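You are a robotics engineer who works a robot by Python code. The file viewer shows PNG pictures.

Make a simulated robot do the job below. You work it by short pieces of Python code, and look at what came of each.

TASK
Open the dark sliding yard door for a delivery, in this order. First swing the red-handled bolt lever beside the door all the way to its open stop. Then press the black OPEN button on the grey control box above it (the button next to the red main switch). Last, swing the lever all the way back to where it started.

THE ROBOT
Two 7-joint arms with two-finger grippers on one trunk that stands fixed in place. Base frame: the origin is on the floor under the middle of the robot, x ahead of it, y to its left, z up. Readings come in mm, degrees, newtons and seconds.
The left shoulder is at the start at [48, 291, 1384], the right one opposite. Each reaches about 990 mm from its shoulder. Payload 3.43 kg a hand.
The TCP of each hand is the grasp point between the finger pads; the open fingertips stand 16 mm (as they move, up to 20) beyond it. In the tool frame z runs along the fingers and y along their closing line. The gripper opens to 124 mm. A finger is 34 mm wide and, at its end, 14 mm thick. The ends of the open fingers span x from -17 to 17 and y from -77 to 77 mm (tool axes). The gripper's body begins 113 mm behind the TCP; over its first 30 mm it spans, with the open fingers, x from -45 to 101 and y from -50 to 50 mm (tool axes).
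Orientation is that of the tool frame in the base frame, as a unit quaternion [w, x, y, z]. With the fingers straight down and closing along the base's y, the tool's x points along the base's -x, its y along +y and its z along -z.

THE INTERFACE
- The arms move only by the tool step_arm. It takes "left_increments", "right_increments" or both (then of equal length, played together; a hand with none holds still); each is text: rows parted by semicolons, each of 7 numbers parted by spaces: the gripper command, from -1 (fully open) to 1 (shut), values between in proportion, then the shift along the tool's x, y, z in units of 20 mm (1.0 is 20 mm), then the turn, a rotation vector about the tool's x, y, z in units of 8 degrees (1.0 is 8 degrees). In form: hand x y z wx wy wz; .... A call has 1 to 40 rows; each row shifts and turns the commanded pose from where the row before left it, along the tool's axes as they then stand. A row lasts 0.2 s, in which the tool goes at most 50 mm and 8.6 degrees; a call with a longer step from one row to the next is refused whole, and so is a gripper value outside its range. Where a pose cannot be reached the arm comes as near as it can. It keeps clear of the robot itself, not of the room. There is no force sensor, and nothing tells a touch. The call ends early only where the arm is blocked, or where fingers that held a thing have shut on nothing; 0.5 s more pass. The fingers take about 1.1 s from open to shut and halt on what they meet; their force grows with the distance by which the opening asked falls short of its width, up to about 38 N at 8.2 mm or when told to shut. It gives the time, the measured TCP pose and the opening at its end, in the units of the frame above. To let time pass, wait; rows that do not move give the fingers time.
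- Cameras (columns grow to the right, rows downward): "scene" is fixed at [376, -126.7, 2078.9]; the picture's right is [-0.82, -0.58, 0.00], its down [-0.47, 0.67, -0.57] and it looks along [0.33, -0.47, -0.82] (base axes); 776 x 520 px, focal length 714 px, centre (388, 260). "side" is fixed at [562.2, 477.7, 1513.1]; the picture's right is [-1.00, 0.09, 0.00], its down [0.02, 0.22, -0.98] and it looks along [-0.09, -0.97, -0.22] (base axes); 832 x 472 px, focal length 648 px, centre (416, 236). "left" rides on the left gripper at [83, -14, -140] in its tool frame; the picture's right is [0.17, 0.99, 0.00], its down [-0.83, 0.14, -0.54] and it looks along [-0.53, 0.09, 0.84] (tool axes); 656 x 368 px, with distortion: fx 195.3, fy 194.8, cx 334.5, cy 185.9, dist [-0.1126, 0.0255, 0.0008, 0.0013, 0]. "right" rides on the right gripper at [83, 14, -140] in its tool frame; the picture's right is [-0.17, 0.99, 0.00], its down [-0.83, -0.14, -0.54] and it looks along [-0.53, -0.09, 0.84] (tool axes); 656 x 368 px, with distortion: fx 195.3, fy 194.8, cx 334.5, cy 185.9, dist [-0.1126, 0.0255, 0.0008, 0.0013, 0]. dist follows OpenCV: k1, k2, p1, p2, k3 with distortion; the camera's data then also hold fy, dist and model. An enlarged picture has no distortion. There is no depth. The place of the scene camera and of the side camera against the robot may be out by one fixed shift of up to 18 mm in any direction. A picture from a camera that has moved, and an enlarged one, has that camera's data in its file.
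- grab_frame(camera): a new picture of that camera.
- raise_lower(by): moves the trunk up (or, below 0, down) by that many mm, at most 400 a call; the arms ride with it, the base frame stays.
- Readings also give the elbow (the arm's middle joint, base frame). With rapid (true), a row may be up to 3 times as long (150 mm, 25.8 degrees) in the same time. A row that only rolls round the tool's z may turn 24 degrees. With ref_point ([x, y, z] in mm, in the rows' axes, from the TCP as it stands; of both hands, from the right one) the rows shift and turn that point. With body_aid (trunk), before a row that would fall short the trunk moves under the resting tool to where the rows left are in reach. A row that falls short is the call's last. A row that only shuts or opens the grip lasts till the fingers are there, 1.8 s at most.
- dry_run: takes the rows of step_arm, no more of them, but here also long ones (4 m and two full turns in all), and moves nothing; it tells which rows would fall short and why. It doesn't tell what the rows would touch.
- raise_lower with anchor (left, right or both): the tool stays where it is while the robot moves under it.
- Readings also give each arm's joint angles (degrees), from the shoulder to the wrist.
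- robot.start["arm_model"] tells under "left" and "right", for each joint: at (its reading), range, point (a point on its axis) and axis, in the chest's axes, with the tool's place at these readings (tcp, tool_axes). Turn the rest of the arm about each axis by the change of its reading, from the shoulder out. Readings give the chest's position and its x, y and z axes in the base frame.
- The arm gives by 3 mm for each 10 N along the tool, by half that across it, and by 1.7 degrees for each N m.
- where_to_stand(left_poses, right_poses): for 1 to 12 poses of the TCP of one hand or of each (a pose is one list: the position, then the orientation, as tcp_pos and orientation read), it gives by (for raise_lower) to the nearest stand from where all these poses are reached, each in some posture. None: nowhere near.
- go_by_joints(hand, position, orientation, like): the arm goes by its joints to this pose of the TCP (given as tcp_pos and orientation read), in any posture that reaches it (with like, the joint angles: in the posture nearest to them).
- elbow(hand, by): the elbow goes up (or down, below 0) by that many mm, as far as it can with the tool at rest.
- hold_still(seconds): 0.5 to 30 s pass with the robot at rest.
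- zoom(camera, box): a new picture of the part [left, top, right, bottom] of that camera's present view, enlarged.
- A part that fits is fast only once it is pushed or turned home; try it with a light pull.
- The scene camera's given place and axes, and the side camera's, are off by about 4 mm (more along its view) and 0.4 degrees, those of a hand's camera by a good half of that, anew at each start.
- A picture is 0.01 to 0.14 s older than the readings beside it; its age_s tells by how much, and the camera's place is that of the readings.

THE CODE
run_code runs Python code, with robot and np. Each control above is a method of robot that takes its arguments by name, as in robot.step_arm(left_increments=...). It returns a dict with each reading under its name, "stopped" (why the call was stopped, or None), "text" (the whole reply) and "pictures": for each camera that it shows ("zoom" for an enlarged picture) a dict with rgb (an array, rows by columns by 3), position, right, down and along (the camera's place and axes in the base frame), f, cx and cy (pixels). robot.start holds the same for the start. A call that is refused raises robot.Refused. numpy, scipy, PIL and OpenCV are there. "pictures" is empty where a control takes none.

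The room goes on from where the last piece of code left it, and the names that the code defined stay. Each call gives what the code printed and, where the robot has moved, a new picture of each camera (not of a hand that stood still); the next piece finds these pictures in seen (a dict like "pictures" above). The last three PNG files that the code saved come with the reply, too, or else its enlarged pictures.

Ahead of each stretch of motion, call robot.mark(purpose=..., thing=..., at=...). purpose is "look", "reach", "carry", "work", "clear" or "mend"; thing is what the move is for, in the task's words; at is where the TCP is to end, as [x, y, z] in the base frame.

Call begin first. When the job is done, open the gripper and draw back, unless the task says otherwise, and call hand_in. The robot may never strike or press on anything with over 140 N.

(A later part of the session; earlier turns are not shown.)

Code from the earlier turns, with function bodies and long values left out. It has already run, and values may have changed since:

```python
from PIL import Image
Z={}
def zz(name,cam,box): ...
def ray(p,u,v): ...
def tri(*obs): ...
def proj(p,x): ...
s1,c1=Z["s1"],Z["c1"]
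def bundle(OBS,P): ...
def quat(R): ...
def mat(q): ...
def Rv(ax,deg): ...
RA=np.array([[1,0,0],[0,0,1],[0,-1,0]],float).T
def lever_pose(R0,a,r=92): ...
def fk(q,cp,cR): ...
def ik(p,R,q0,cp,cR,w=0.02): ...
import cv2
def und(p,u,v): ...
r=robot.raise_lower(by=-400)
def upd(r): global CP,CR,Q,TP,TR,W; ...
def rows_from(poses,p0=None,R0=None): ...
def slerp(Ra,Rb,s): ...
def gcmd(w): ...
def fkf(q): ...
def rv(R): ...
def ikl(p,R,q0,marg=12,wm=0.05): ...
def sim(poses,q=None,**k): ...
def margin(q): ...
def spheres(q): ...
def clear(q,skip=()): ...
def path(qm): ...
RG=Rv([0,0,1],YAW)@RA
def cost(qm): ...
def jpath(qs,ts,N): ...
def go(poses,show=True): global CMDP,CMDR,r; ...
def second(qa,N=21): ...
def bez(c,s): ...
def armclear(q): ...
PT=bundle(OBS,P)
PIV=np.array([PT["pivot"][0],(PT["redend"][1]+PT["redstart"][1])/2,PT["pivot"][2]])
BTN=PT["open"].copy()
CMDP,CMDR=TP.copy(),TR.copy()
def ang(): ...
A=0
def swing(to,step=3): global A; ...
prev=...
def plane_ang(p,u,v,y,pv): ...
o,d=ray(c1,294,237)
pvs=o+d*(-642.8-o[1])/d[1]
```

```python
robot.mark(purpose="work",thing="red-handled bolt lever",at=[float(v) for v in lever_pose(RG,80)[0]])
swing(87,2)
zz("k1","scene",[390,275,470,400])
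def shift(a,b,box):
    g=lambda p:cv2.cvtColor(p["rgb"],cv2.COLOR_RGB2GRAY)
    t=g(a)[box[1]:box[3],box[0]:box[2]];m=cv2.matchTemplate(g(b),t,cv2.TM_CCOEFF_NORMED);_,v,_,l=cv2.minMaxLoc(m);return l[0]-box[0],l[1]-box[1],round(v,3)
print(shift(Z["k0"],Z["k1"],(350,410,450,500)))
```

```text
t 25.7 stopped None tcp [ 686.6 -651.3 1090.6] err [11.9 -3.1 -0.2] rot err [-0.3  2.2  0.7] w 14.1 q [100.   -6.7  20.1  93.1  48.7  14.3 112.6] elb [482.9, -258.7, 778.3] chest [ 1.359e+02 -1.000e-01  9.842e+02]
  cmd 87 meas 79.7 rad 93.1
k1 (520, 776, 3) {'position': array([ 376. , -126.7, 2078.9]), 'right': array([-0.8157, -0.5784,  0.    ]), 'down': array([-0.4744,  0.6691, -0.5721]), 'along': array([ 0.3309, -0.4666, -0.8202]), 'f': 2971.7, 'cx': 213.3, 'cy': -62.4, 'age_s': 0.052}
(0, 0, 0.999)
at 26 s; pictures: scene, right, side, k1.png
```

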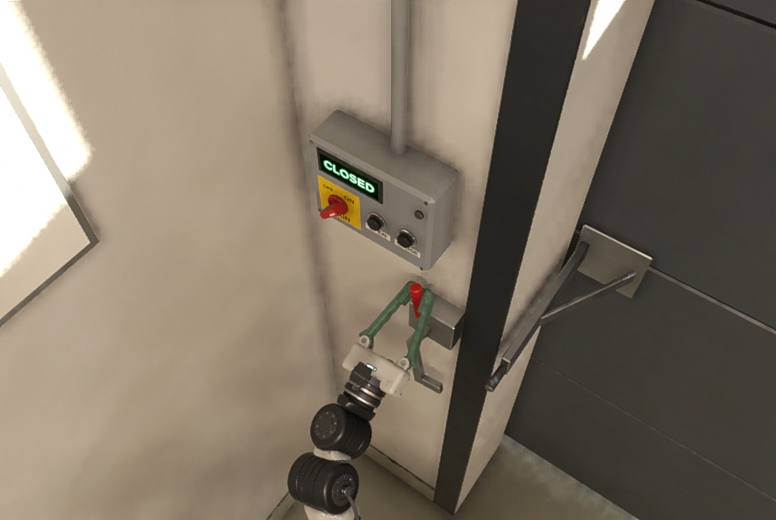

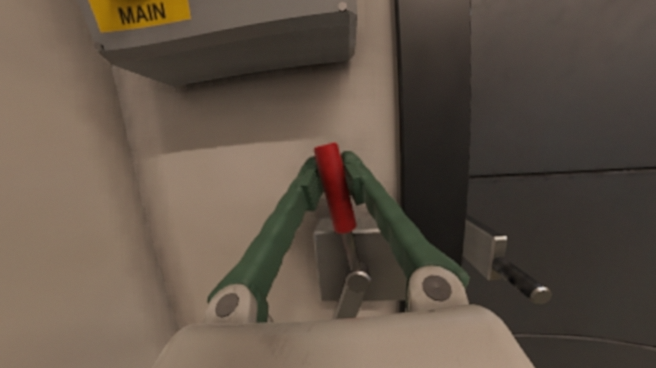

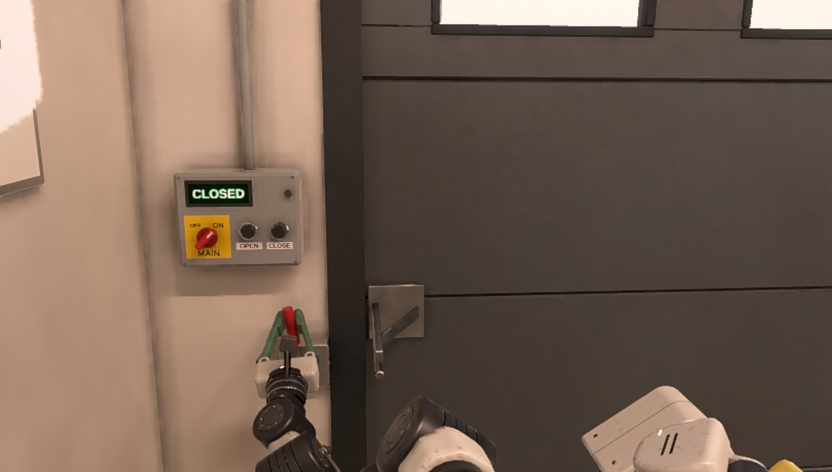

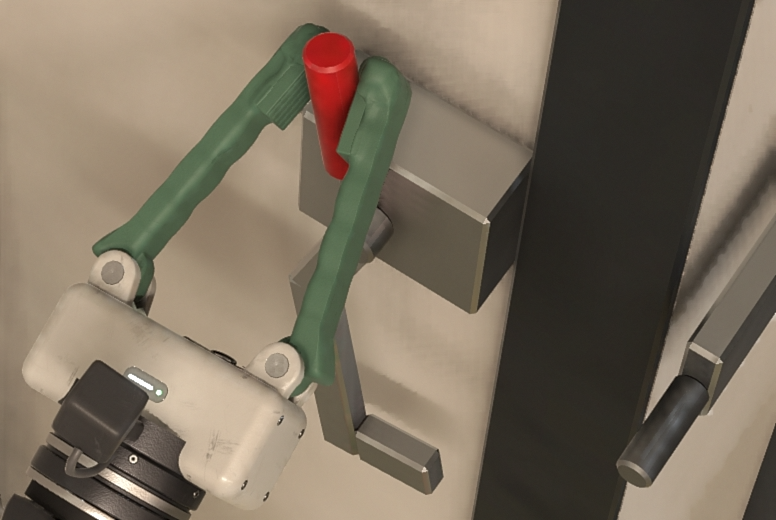

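```python
pL,RL=lever_pose(RG,81)
RBT=Rv([0,-1,0],81)@Rv([0,0,1],13)@RA
TIP=BTN+7*np.array([RBT[0,0],0,RBT[2,0]])
TOUCH=TIP-RBT[:,2]*19+[0,2.5,0]
PB=TOUCH+[0,22,0]
pc=pL+[0,45,-3]
pa_=[(1,pL,RL),(gcmd(46),pL,RL),(gcmd(46),pL+[0,18,-2],RL),(gcmd(46),pc,RL)]
ss=[.12,.25,.38,.5,.62,.74,.85,.94,1]
pb_=[(gcmd(46) if i<1 else 1,bez([pc,pc+[0,45,5],PB+[-5,25,-25],PB],s),slerp(RL,RBT,s)) for i,s in enumerate(ss)]
qq,es=sim(pa_+pb_)
for q,e,p in zip(qq,es,pa_+pb_):
    o=clear(q)[0];print(p[1].round(0),q.round(0),round(e,1),round(o["lhand"]),round(o["lbody"]))
d=robot.dry_run(right_increments=rows_from(pa_+pb_+[(1,TOUCH+[0,-12,0],RBT)],CMDP,CMDR));print(d["text"])
if "every row" in d["text"]:
    robot.mark(purpose="clear",thing="red-handled bolt lever",at=[float(v) for v in pL])
    go(pa_[:2])
    robot.mark(purpose="reach",thing="black OPEN button",at=[float(v) for v in TOUCH])
    if r["stopped"] is None and np.linalg.norm(TP-CMDP)<7:
        go(pa_[2:]+pb_)
    zz("k1","scene",[390,275,470,400]);print(shift(Z["k0"],Z["k1"],(350,410,450,500)))
    zz("h1","right",[250,90,420,240]);zz("h2","side",[165,160,345,340]);zz("h3","scene",[295,160,455,290])
```

```text
[ 684. -648. 1090.] [ 99.  -7.  19.  94.  49.  13. 108.] 0.0 55 148
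[ 684. -648. 1090.] [ 99.  -7.  19.  94.  49.  13. 108.] 0.0 55 148
[ 684. -630. 1088.] [ 99.  -8.  18.  95.  50.  14. 108.] 0.0 49 144
[ 684. -603. 1087.] [ 98. -11.  16.  96.  52.  16. 106.] 0.0 39 134
[ 687. -589. 1094.] [100. -12.  15.  96.  54.  17. 105.] 0.0 29 120
[ 694. -576. 1114.] [103. -13.  13.  93.  57.  18. 104.] 0.0 18 102
[ 704. -568. 1141.] [108. -13.  12.  89.  59.  18. 103.] 0.0 10 86
[ 715. -563. 1170.] [113. -13.  12.  84.  62.  19. 103.] 0.0 9 71
[ 726. -561. 1200.] [119. -13.  13.  78.  64.  20. 104.] 0.0 14 52
[ 736. -562. 1228.] [125. -12.  14.  71.  65.  21. 105.] 0.0 22 38
[ 743. -566. 1250.] [130. -12.  16.  65.  66.  22. 106.] 0.0 27 33
[ 747. -571. 1263.] [133. -11.  17.  61.  67.  23. 107.] 0.0 30 33
[ 749. -575. 1268.] [135. -11.  18.  59.  67.  23. 107.] 0.0 33 35
every row is in reach
t 26.6 stopped None tcp [ 683.9 -647.8 1088.1] err [-0.4  0.4 -1.7] rot err [ 0.3 -0.   0.2] w 45.4 q [ 99.2  -6.1  18.3  93.8  50.6  12.5 109. ] elb [484.9, -257.6, 775.9] chest [134.4  -1.1 983.6]
t 29.3 stopped None tcp [ 750.9 -574.7 1266.8] err [ 2.3  0.4 -1.6] rot err [-0.1  0.1 -0. ] w 0.1 q [134.8 -11.9  20.6  58.4  65.2  25.2 106.6] elb [526.0, -226.0, 1005.7] chest [ 1.341e+02 -7.000e-01  9.841e+02]
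k1 (520, 776, 3) {'position': array([ 376. , -126.7, 2078.9]), 'right': array([-0.8157, -0.5784,  0.    ]), 'down': array([-0.4744,  0.6691, -0.5721]), 'along': array([ 0.3309, -0.4666, -0.8202]), 'f': 2971.7, 'cx': 213.3, 'cy': -62.4, 'age_s': 0.052}
(0, 0, 0.998)
h1 (373, 656, 3) {'position': array([ 744.2, -420. , 1315.6]), 'right': array([-0.9993, -0.0365, -0.0032]), 'down': array([-0.0094,  0.3404, -0.9403]), 'along': array([ 0.0355, -0.9396, -0.3405]), 'f': 463.6, 'cx': 327.3, 'cy': 240.1, 'age_s': 0.041}
h2 (472, 832, 3) {'position': array([ 562.2,  477.7, 1513.1]), 'right': array([-0.9962,  0.0874,  0.    ]), 'down': array([ 0.0191,  0.2181, -0.9757]), 'along': array([-0.0852, -0.972 , -0.2189]), 'f': 1700.3, 'cx': 838.2, 'cy': 199.3, 'age_s': 0.035}
h3 (520, 776, 3) {'position': array([ 376. , -126.7, 2078.9]), 'right': array([-0.8157, -0.5784,  0.    ]), 'down': array([-0.4744,  0.6691, -0.5721]), 'along': array([ 0.3309, -0.4666, -0.8202]), 'f': 2857.4, 'cx': 440.0, 'cy': 400.0, 'age_s': 0.052}
at 29 s; pictures: scene, right, side, h1.png, h2.png, h3.png
```

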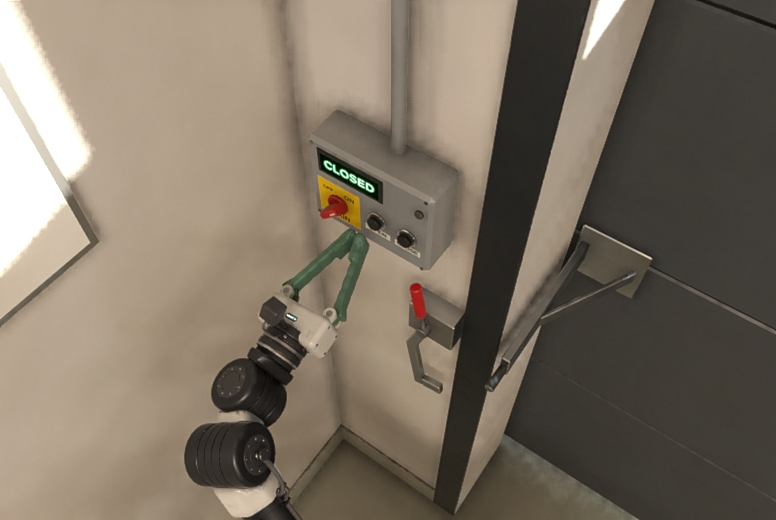

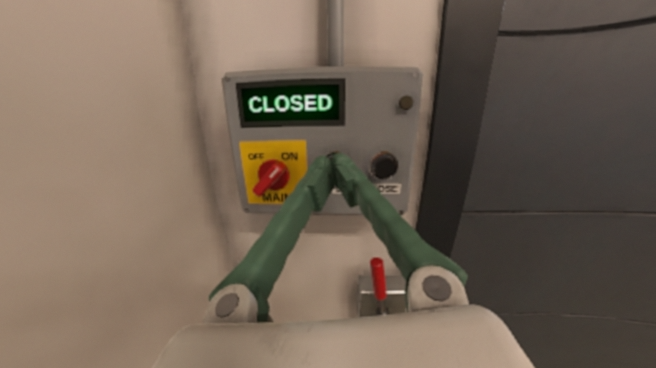

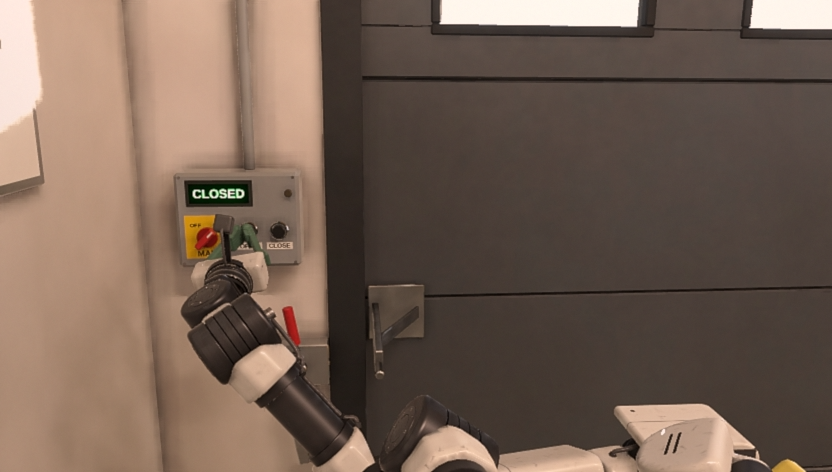

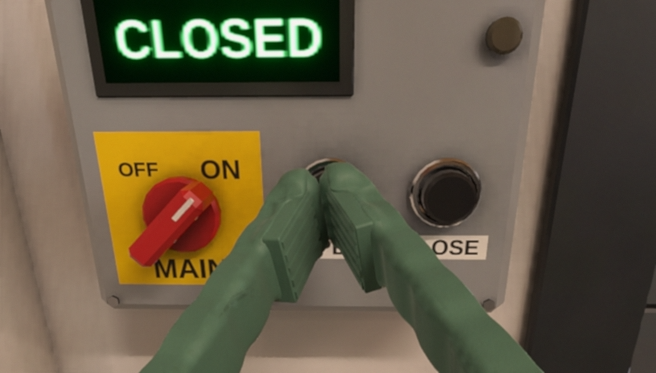

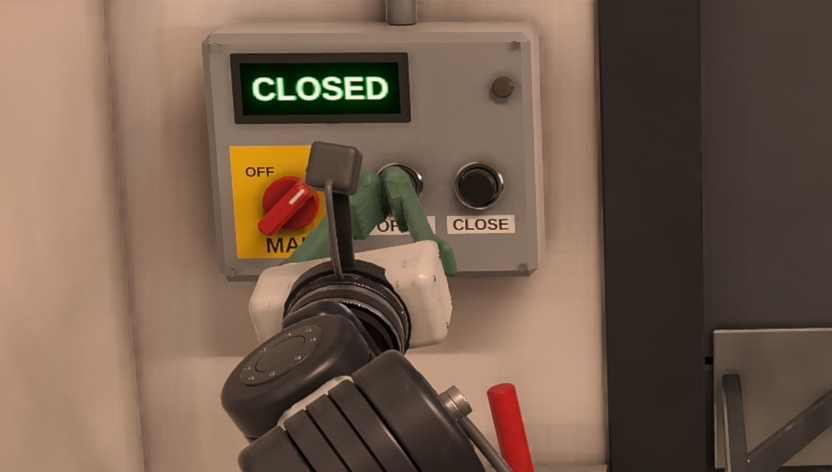

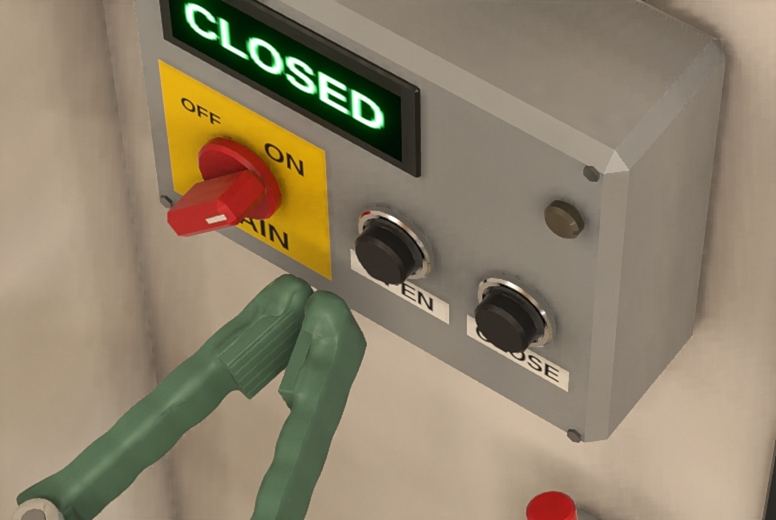

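```python
t=tri((Z["h3"],311,290),(Z["h2"],378,172));print(t,t[0]-np.array([752.1,-619.1,1279.7]))
print("model top corner rel button",TP+TR@np.array([16,0,14])-BTN,"low corner",TP+TR@np.array([-13,0,19])-BTN)
print(proj(Z["h1"],PT["close"]),"seen 449,196",proj(Z["h1"],PT["sBR"]),"seen 489,305",proj(Z["h1"],PT["sBL"]),"seen 113,301",proj(Z["h1"],TP+TR@np.array([16,0,14])),"seen 320,172")
```

```text
(array([ 756.2, -584. , 1296.5]), [1.7, 1.7]) [ 4.1 35.1 16.8]
model top corner rel button [ 5.67969914 33.39664669 19.45246201] low corner [ 1.40008402 21.96836034 -7.32587188]
(np.float64(454.5), np.float64(193.7)) seen 449,196 (np.float64(492.2), np.float64(301.7)) seen 489,305 (np.float64(117.3), np.float64(296.7)) seen 113,301 (np.float64(317.4), np.float64(162.5)) seen 320,172
at 29 s; pictures: none, as the robot has not moved
```

```python
p0=CMDP.copy()
robot.mark(purpose="work",thing="black OPEN button",at=[float(v) for v in TP+[-1,-31,0.5]])
go([(1,p0+[-1,-dy,0.5],RBT) for dy in (10,19,25,29,31)])
zz("h1","right",[250,70,430,240]);zz("h3","scene",[295,140,455,290])
```

```text
t 30.6 stopped None tcp [ 749.8 -604.2 1268.2] err [ 2.2  1.9 -0.7] rot err [-0.1  0.1  0.2] w 0.1 q [134.9  -9.3  21.6  58.5  62.9  23.3 106.3] elb [528.2, -238.6, 1004.1] chest [ 1.339e+02 -4.000e-01  9.836e+02]
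h1 (373, 656, 3) {'position': array([ 744.5, -449.5, 1316.5]), 'right': array([-0.9993, -0.0388, -0.0031]), 'down': array([-0.0102,  0.3384, -0.9409]), 'along': array([ 0.0375, -0.9402, -0.3385]), 'f': 404.1, 'cx': 315.8, 'cy': 256.8, 'age_s': 0.038}
h3 (520, 776, 3) {'position': array([ 376. , -126.7, 2078.9]), 'right': array([-0.8157, -0.5784,  0.    ]), 'down': array([-0.4744,  0.6691, -0.5721]), 'along': array([ 0.3309, -0.4666, -0.8202]), 'f': 2476.4, 'cx': 433.1, 'cy': 416.0, 'age_s': 0.035}
at 31 s; pictures: scene, right, side, h1.png, h3.png
```

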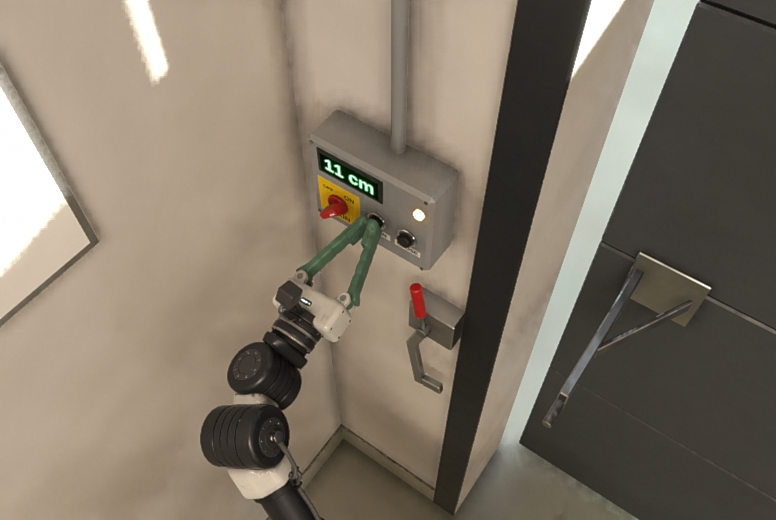

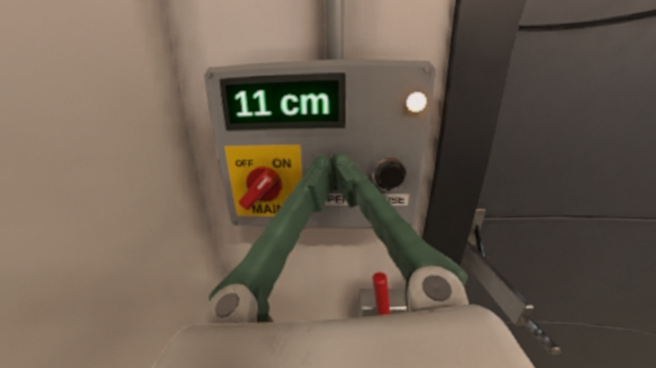

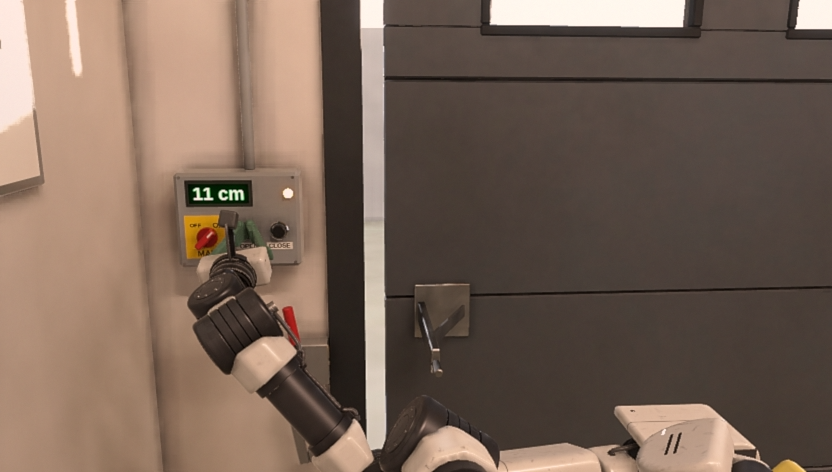

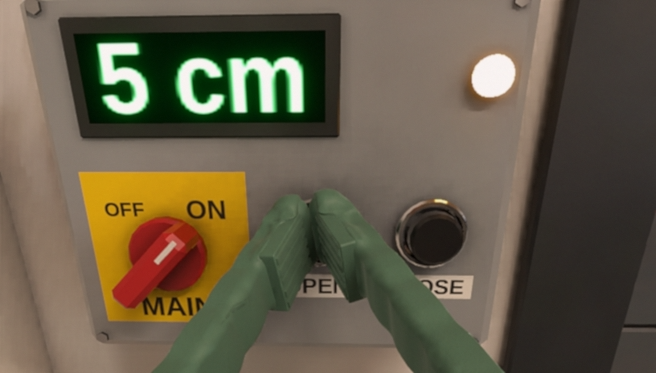

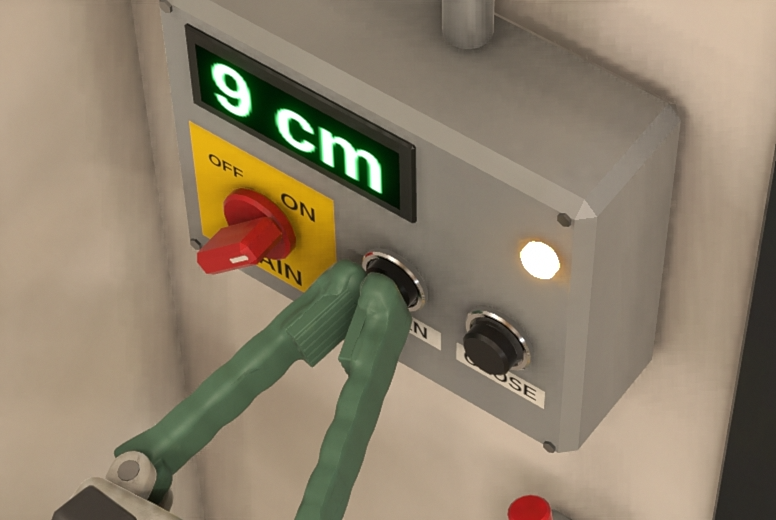

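```python
robot.mark(purpose="clear",thing="black OPEN button",at=[float(v) for v in PB])
go([(1,p0+[-1,-dy,0.5],RBT) for dy in (22,8,0)])
zz("h1","right",[250,70,430,240])
```

```text
t 32.2 stopped None tcp [ 749.2 -574.8 1266.9] err [ 1.6  0.3 -2. ] rot err [0.1 0.2 0.2] w 0.1 q [134.4 -12.2  21.   59.5  64.5  25.1 105.8] elb [524.4, -221.8, 1001.5] chest [ 1.340e+02 -8.000e-01  9.836e+02]
h1 (373, 656, 3) {'position': array([ 744. , -419.6, 1315.5]), 'right': array([-0.9993, -0.0388, -0.0018]), 'down': array([-0.0115,  0.3388, -0.9408]), 'along': array([ 0.0371, -0.94  , -0.3389]), 'f': 404.1, 'cx': 315.8, 'cy': 256.8, 'age_s': 0.027}
at 32 s; pictures: scene, right, side, h1.png
```

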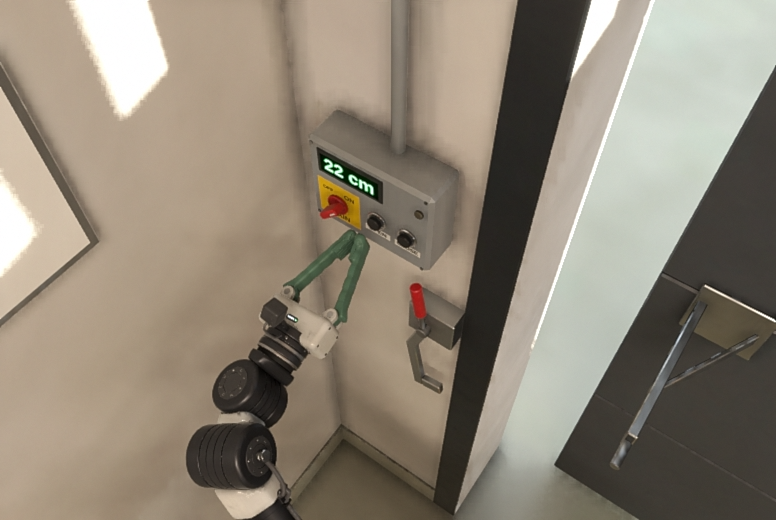

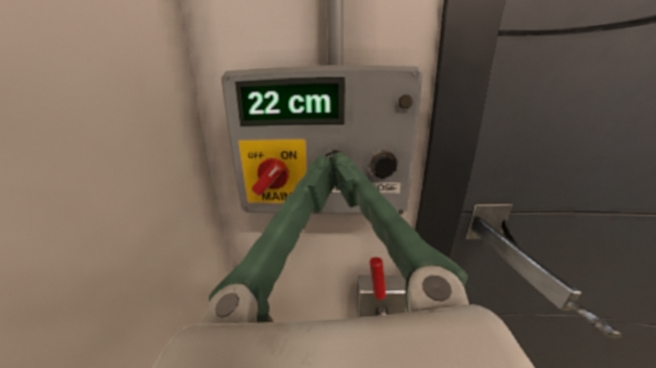

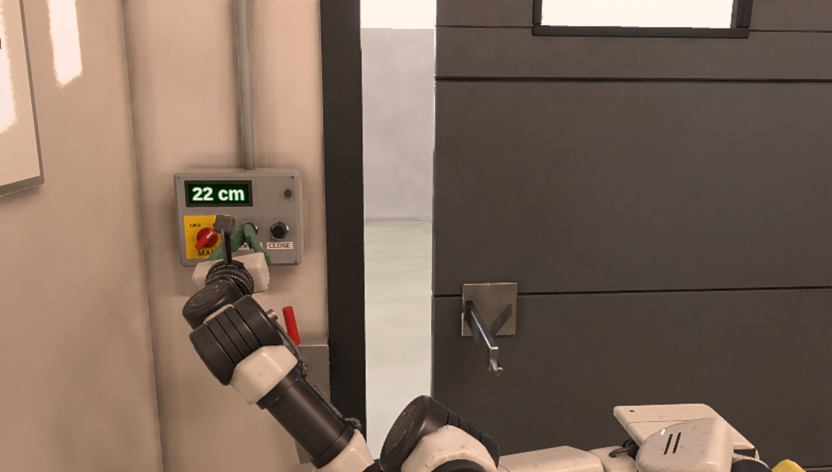

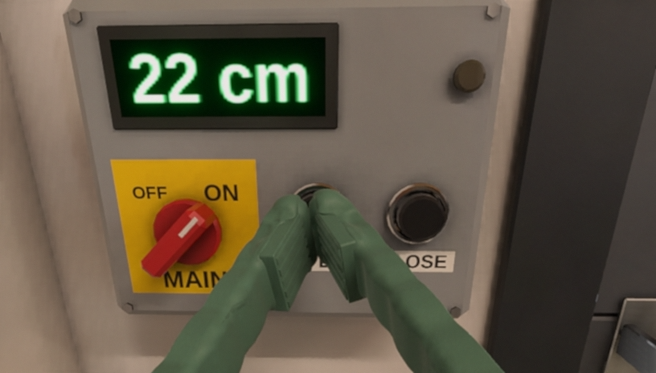

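```python
r=robot.hold_still(seconds=1);print(r["clock"])
zz("h1","right",[250,70,430,240])
```

```text
33.2
h1 (373, 656, 3) {'position': array([ 744.2, -419.5, 1315.6]), 'right': array([-0.9993, -0.0383, -0.0024]), 'down': array([-0.0108,  0.3391, -0.9407]), 'along': array([ 0.0368, -0.9399, -0.3392]), 'f': 404.1, 'cx': 315.8, 'cy': 256.8, 'age_s': 0.023}
at 33 s; pictures: scene, side, h1.png
```

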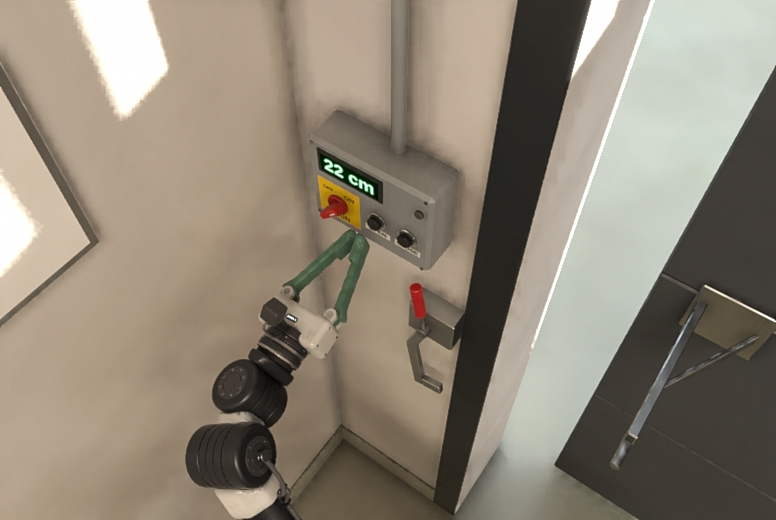

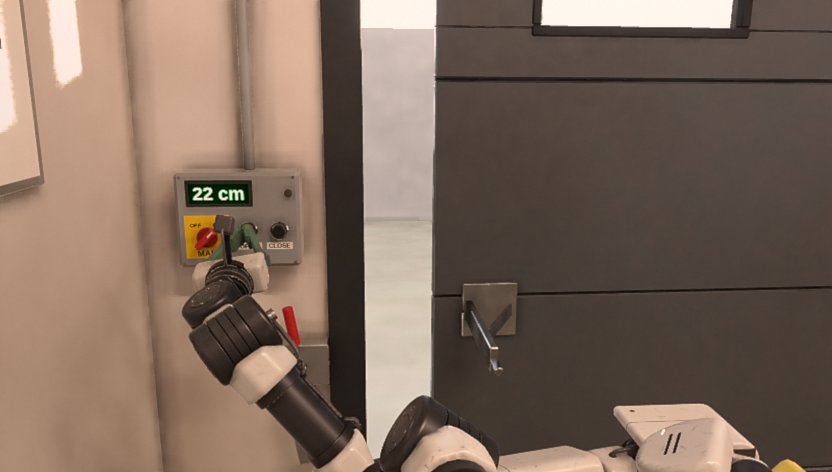

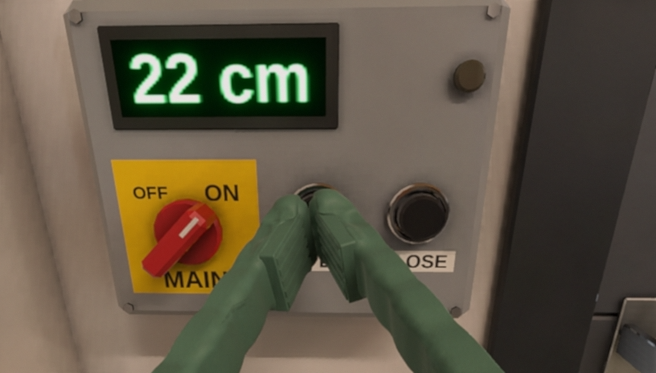

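```python
robot.mark(purpose="work",thing="black OPEN button",at=[float(v) for v in TP+[0,-31,0]])
go([(1,p0+[-1,-dy,0.5],RBT) for dy in (10,19,25,29,31)])
tiles=[];off=0
for k in range(30):
    h=robot.hold_still(seconds=0.7)
    im=robot.grab_frame(camera="side")["pictures"]["side"]["rgb"]
    lamp=im[191:197,285:291].mean();tiles.append(im[172:214,178:304]);print(h["clock"],round(lamp))
    off=off+1 if lamp<150 else 0
    if off>=1: break
Image.fromarray(np.vstack(tiles)).resize((252,84*len(tiles))).save("tiles.png")
zz("h1","right",[250,70,430,240])
```

```text
t 34.4 stopped None tcp [ 748.5 -603.4 1265.2] err [ 0.9  2.7 -3.7] rot err [-0.1  0.1  0. ] w 0.1 q [134.8  -9.   20.6  58.5  63.7  22.6 106.7] elb [530.7, -242.9, 999.5] chest [1.346e+02 2.000e-01 9.839e+02]
35.1 238
36.0 238
36.9 238
37.8 238
38.6 235
39.5 231
40.4 230
41.3 230
42.1 230
43.0 230
43.9 230
44.8 38
h1 (373, 656, 3) {'position': array([ 743.4, -449.3, 1316.5]), 'right': array([-0.9994, -0.0369, -0.0032]), 'down': array([-0.0094,  0.3368, -0.9415]), 'along': array([ 0.0359, -0.9409, -0.3369]), 'f': 404.1, 'cx': 315.8, 'cy': 256.8, 'age_s': 0.022}
at 45 s; pictures: scene, right, side, tiles.png, h1.png
```

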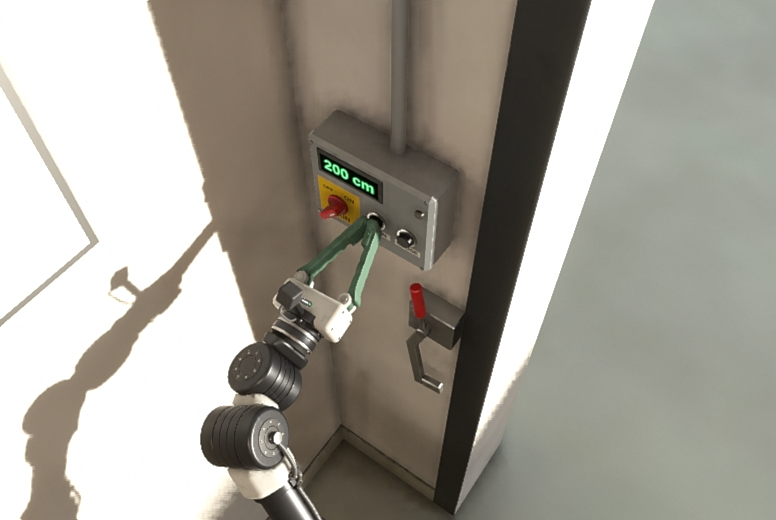

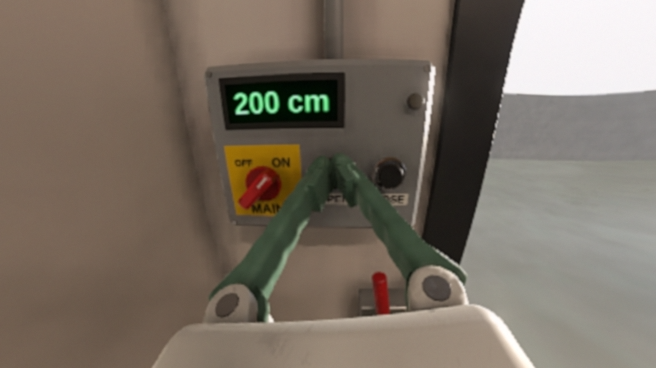

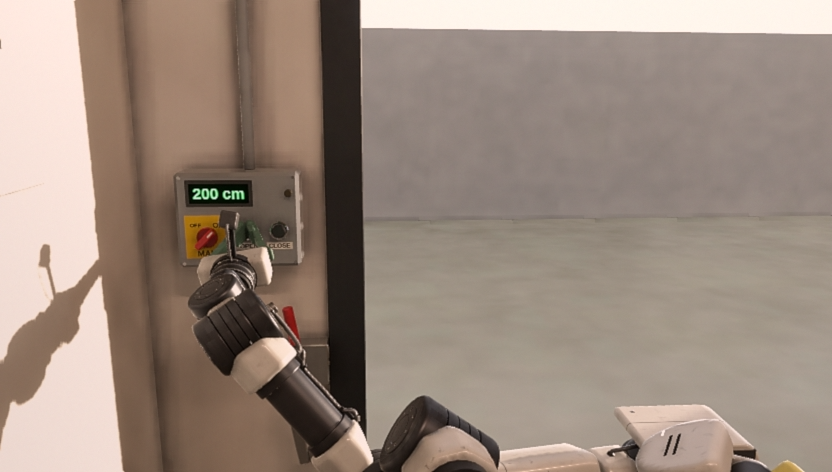

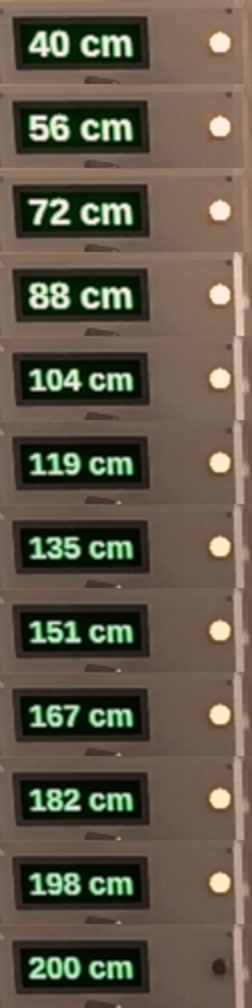

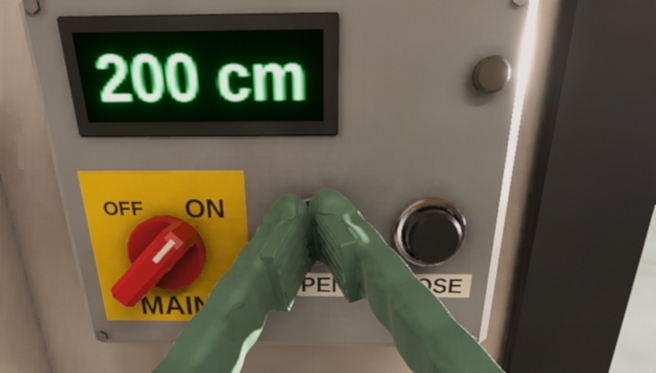

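```python
pL,RL=lever_pose(RG,80)
robot.mark(purpose="reach",thing="red-handled bolt lever",at=[float(v) for v in pL])
pS=CMDP.copy();pT=pS+[0,22,-1];pc=pL+[0,42,-2]
ps=[(1,pS+[0,10,0],RBT),(1,pT,RBT)]
ss=[.12,.25,.38,.5,.62,.75,.88,1]
ps+=[(1 if i<2 else gcmd(46),bez([pT,pT+[-3,14,-20],pc+[0,38,8],pc],s),slerp(RBT,RL,s)) for i,s in enumerate(ss)]
ps+=[(gcmd(46),pL+[0,24,-1],RL),(gcmd(46),pL+[0,9,0],RL),(gcmd(42),pL,RL),(1,pL,RL)]
for p in ps: print(p[1].round(0))
d=robot.dry_run(right_increments=rows_from(ps,CMDP,CMDR));print(d["text"])
if "every row" in d["text"]:
    go(ps)
    zz("k1","scene",[390,275,470,400]);print(shift(Z["k0"],Z["k1"],(350,410,450,500)));zz("h1","right",[230,90,430,330])
```

```text
[ 748. -596. 1269.]
[ 748. -584. 1268.]
[ 744. -580. 1255.]
[ 737. -576. 1232.]
[ 726. -575. 1203.]
[ 716. -576. 1173.]
[ 705. -579. 1144.]
[ 695. -585. 1116.]
[ 688. -594. 1096.]
[ 686. -606. 1088.]
[ 686. -624. 1089.]
[ 686. -639. 1090.]
[ 686. -648. 1090.]
[ 686. -648. 1090.]
every row is in reach
t 48.6 stopped None tcp [ 686.6 -651.7 1088.9] err [ 0.7 -3.5 -0.7] rot err [ 0.1  0.1 -0. ] w 14.5 q [ 98.8  -4.1  16.2  93.2  53.   11.2 109.5] elb [480.6, -272.7, 770.5] chest [ 1.346e+02 -4.000e-01  9.846e+02]
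k1 (520, 776, 3) {'position': array([ 376. , -126.7, 2078.9]), 'right': array([-0.8157, -0.5784,  0.    ]), 'down': array([-0.4744,  0.6691, -0.5721]), 'along': array([ 0.3309, -0.4666, -0.8202]), 'f': 2971.7, 'cx': 213.3, 'cy': -62.4, 'age_s': 0.046}
(-17, -9, 0.773)
h1 (373, 656, 3) {'position': array([ 677.2, -491.6, 1112.8]), 'right': array([-0.9979, -0.0614,  0.0217]), 'down': array([-0.033 ,  0.1906, -0.9811]), 'along': array([ 0.0562, -0.9798, -0.1922]), 'f': 279.6, 'cx': 335.9, 'cy': 146.5, 'age_s': 0.035}
at 49 s; pictures: scene, right, side, k1.png, h1.png
```

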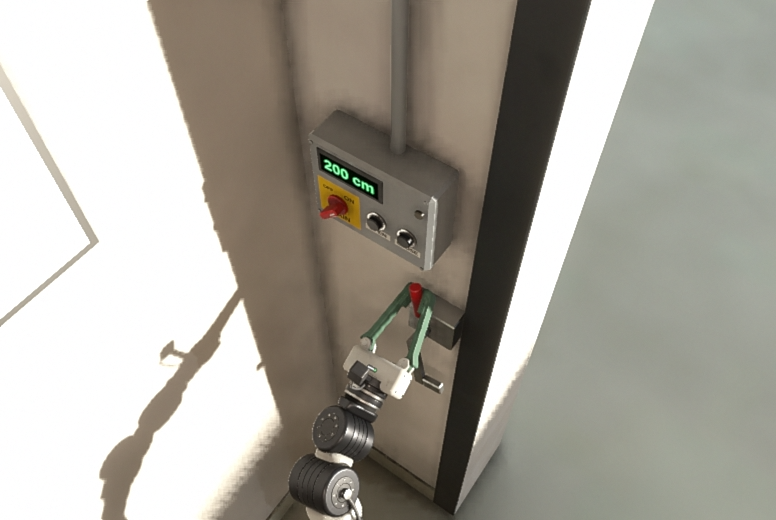

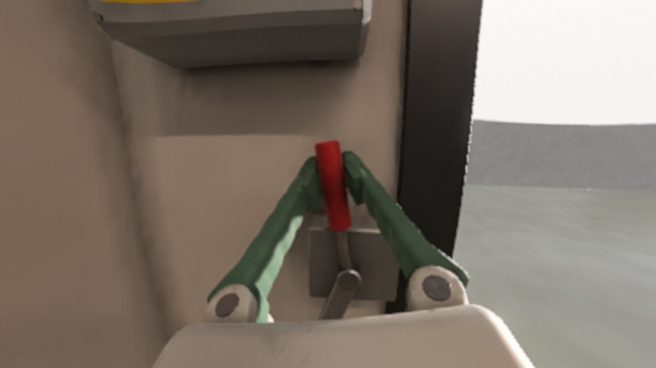

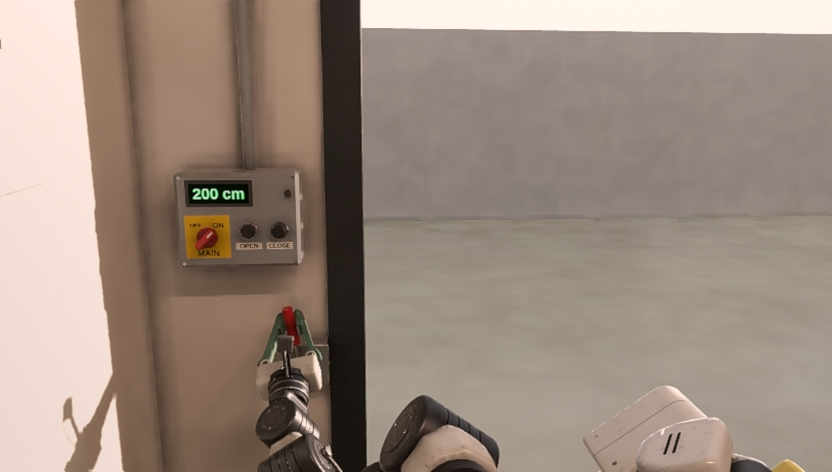

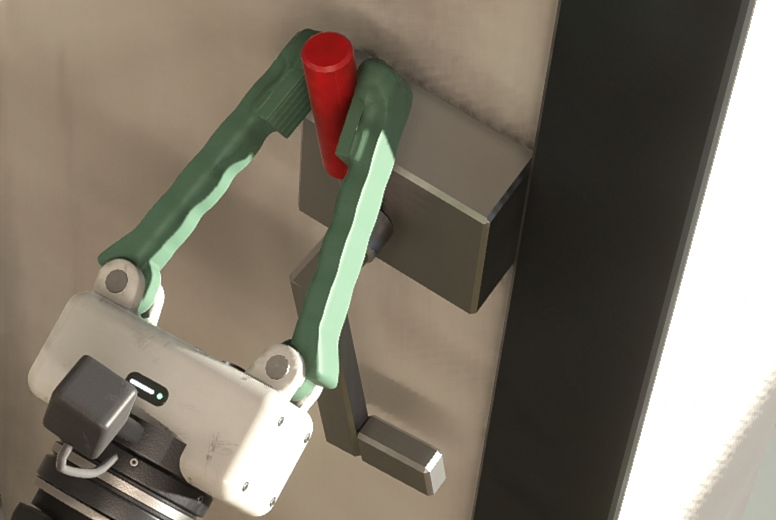

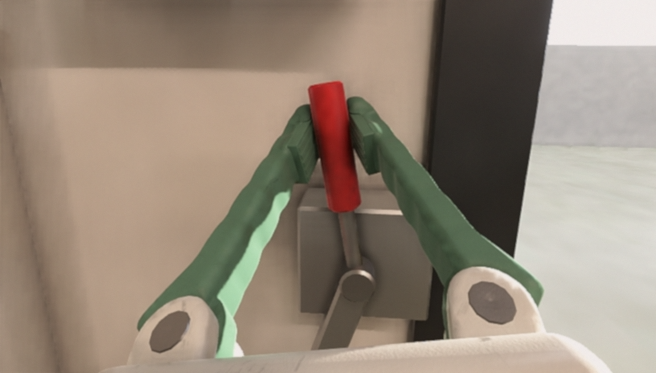

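```python
robot.mark(purpose="work",thing="red-handled bolt lever",at=[float(v) for v in lever_pose(RG,0)[0]])
angs=[77.5,73]+list(np.arange(67,6,-6.))+[3,0,-1.5,-2.5]
go([(1,*lever_pose(RG,a)) for a in angs]);A=-2.5;print(ang())
zz("c1b","scene",[350,260,550,420]);zz("s1b","side",[220,270,440,410])
```

```text
t 52.3 stopped None tcp [ 759.3 -652.2 1000.1] err [-2.5 -4.   5.2] rot err [-0.6 -1.3 -0.1] w 13.9 q [ 99.2   0.4   9.8  90.9  67.5 -18.5  34.7] elb [480.7, -298.0, 777.4] chest [ 1.332e+02 -7.000e-01  9.853e+02]
(np.float64(0.729116670896791), np.float64(89.41895163307859))
c1b (520, 776, 3) {'position': array([ 376. , -126.7, 2078.9]), 'right': array([-0.8157, -0.5784,  0.    ]), 'down': array([-0.4744,  0.6691, -0.5721]), 'along': array([ 0.3309, -0.4666, -0.8202]), 'f': 2321.6, 'cx': 186.5, 'cy': 0.0, 'age_s': 0.046}
s1b (472, 832, 3) {'position': array([ 562.2,  477.7, 1513.1]), 'right': array([-0.9962,  0.0874,  0.    ]), 'down': array([ 0.0191,  0.2181, -0.9757]), 'along': array([-0.0852, -0.972 , -0.2189]), 'f': 2186.1, 'cx': 705.9, 'cy': -114.6, 'age_s': 0.028}
at 52 s; pictures: scene, right, side, c1b.png, s1b.png
```

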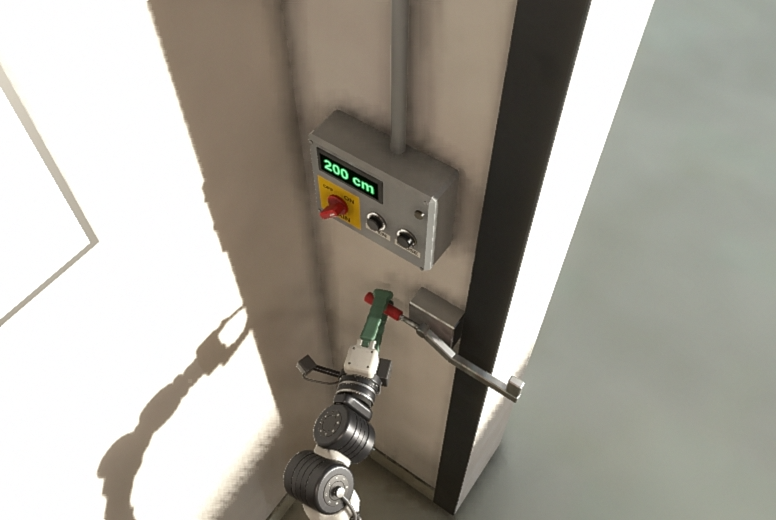

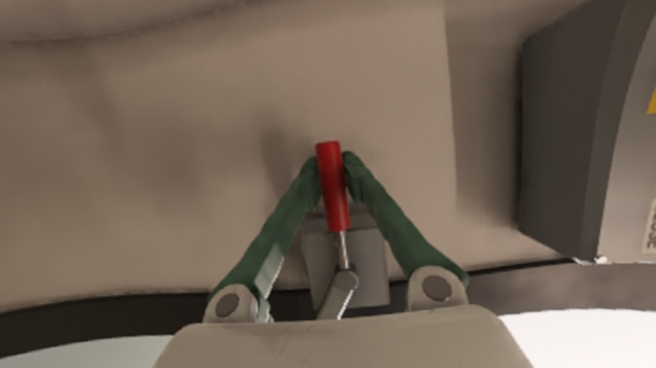

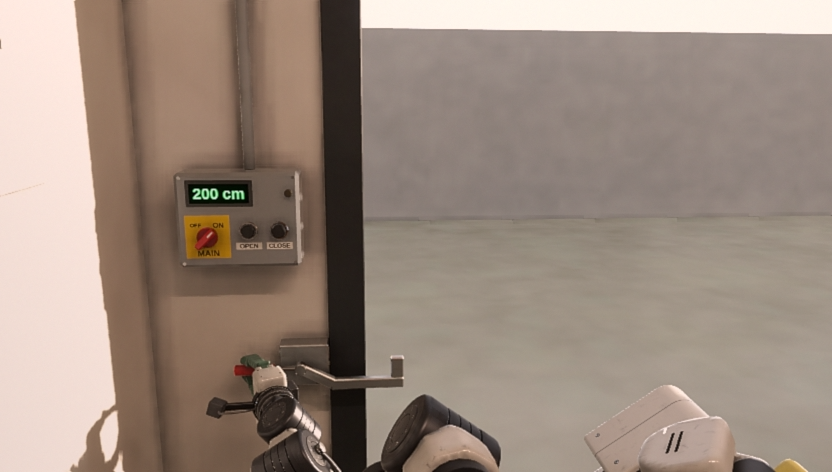

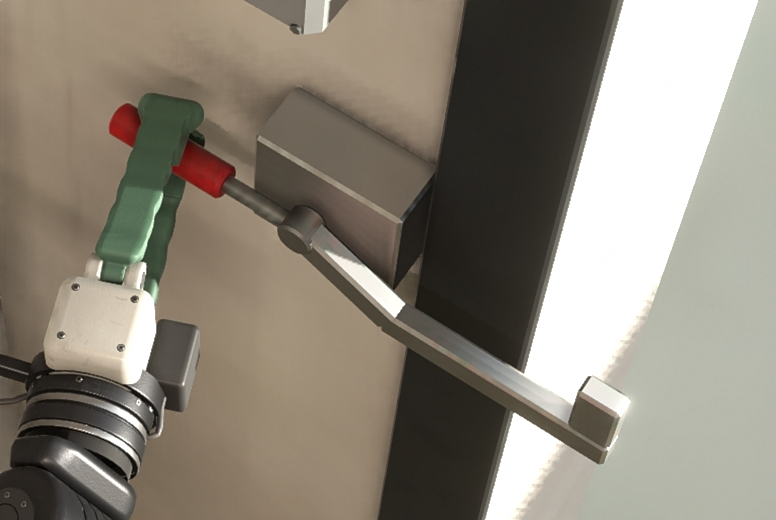

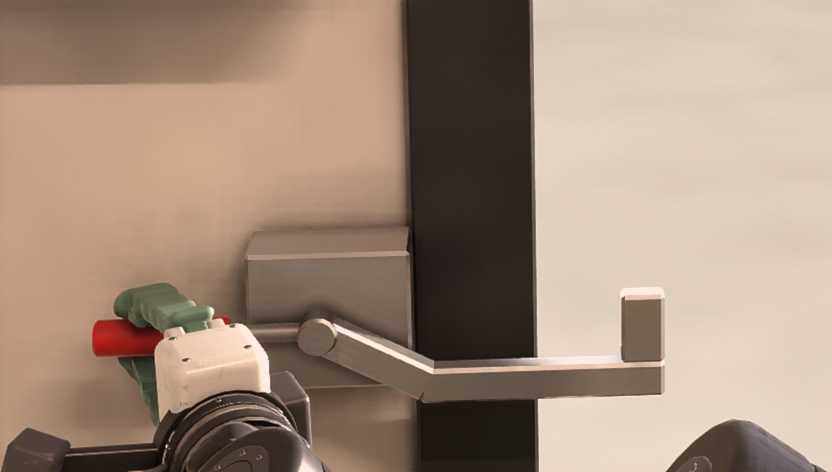

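```python
pE,RE=lever_pose(RG,-1)
END=pE+[-28,110,0];REND=Rv([0,0,1],12)@RE
robot.mark(purpose="clear",thing="red-handled bolt lever",at=[float(v) for v in END])
ps=[(1,pE,RE),(gcmd(50),pE,RE)]+[(-1,pE+(END-pE)*s,slerp(RE,REND,s*s)) for s in (.12,.32,.55,.78,.93,1)]
d=robot.dry_run(right_increments=rows_from(ps,CMDP,CMDR));print(d["text"])
if "every row" in d["text"]:
    go(ps)
    zz("c1b","scene",[350,260,550,420]);zz("s1b","side",[220,270,440,410]);zz("s2b","side",[165,160,315,275])
```

```text
every row is in reach
t 54.8 stopped None tcp [ 734.1 -535.8  995.6] err [ 0.2  2.4 -1.8] rot err [-0.2  0.3 -0. ] w 123.7 q [ 92.6 -11.4   5.2 111.4  69.4 -23.4  20. ] elb [452.3, -216.4, 745.0] chest [1.350e+02 1.000e-01 9.849e+02]
c1b (520, 776, 3) {'position': array([ 376. , -126.7, 2078.9]), 'right': array([-0.8157, -0.5784,  0.    ]), 'down': array([-0.4744,  0.6691, -0.5721]), 'along': array([ 0.3309, -0.4666, -0.8202]), 'f': 2321.6, 'cx': 186.5, 'cy': 0.0, 'age_s': 0.05}
s1b (472, 832, 3) {'position': array([ 562.2,  477.7, 1513.1]), 'right': array([-0.9962,  0.0874,  0.    ]), 'down': array([ 0.0191,  0.2181, -0.9757]), 'along': array([-0.0852, -0.972 , -0.2189]), 'f': 2186.1, 'cx': 705.9, 'cy': -114.6, 'age_s': 0.033}
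s2b (472, 832, 3) {'position': array([ 562.2,  477.7, 1513.1]), 'right': array([-0.9962,  0.0874,  0.    ]), 'down': array([ 0.0191,  0.2181, -0.9757]), 'along': array([-0.0852, -0.972 , -0.2189]), 'f': 2661.3, 'cx': 1138.4, 'cy': 311.9, 'age_s': 0.033}
at 55 s; pictures: scene, right, side, c1b.png, s1b.png, s2b.png
```

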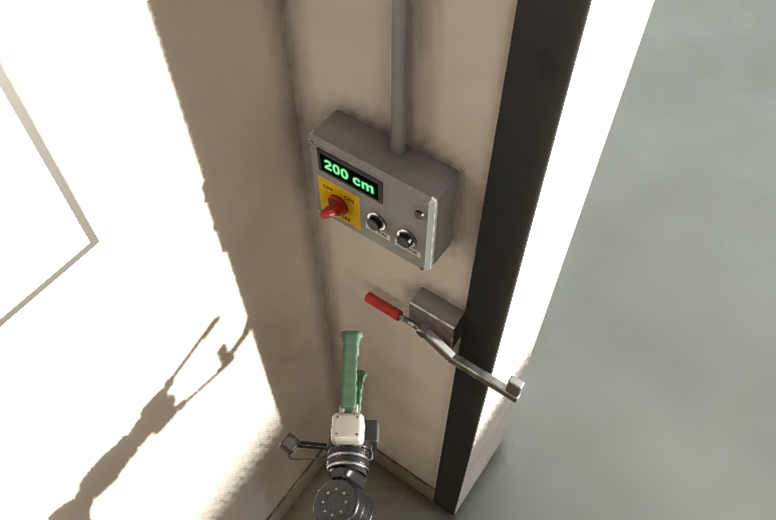

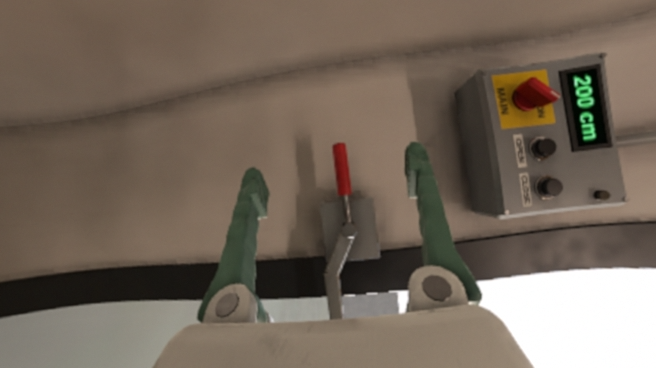

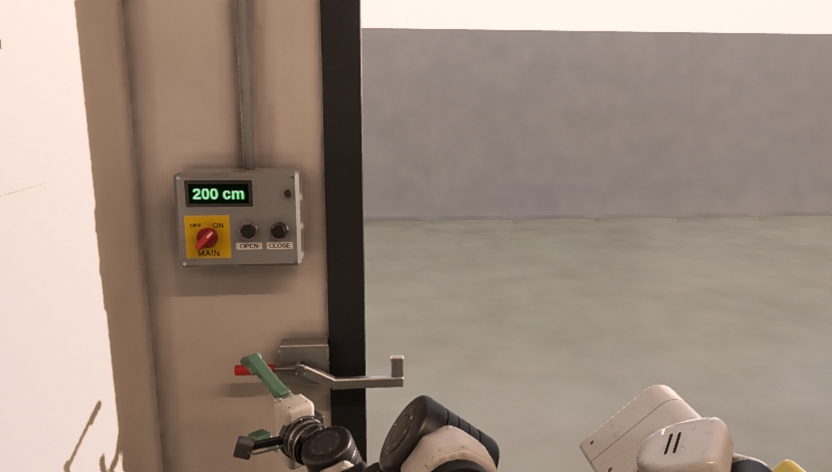

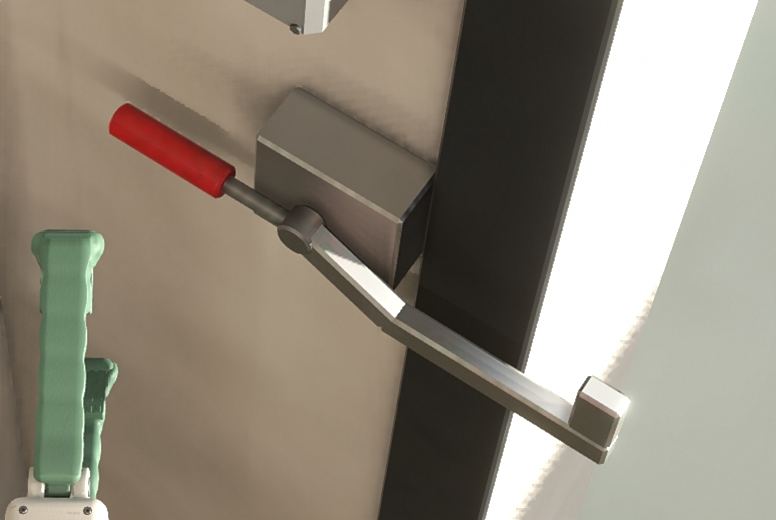

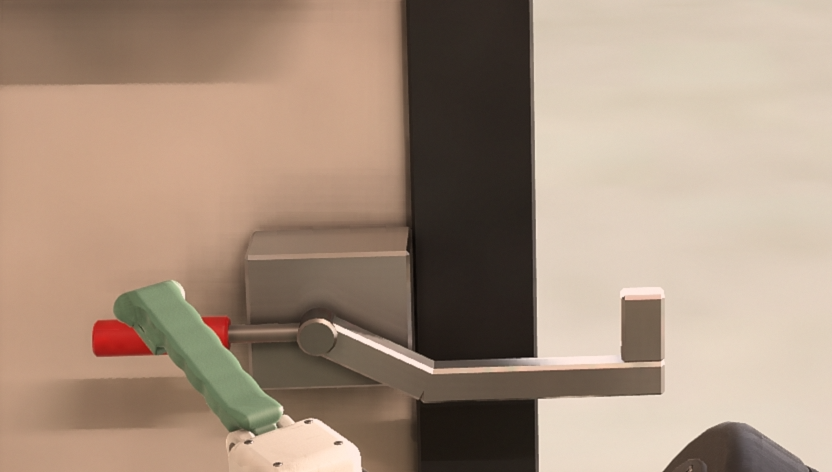

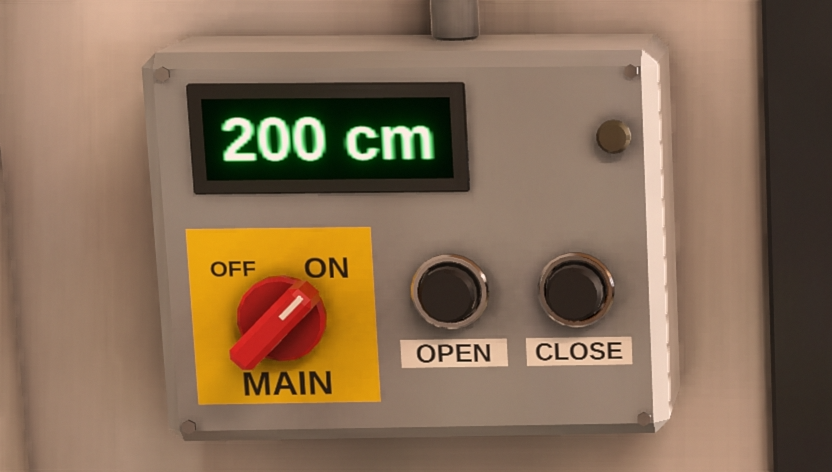

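Request:
hand_in()

```text
Handed in.
```

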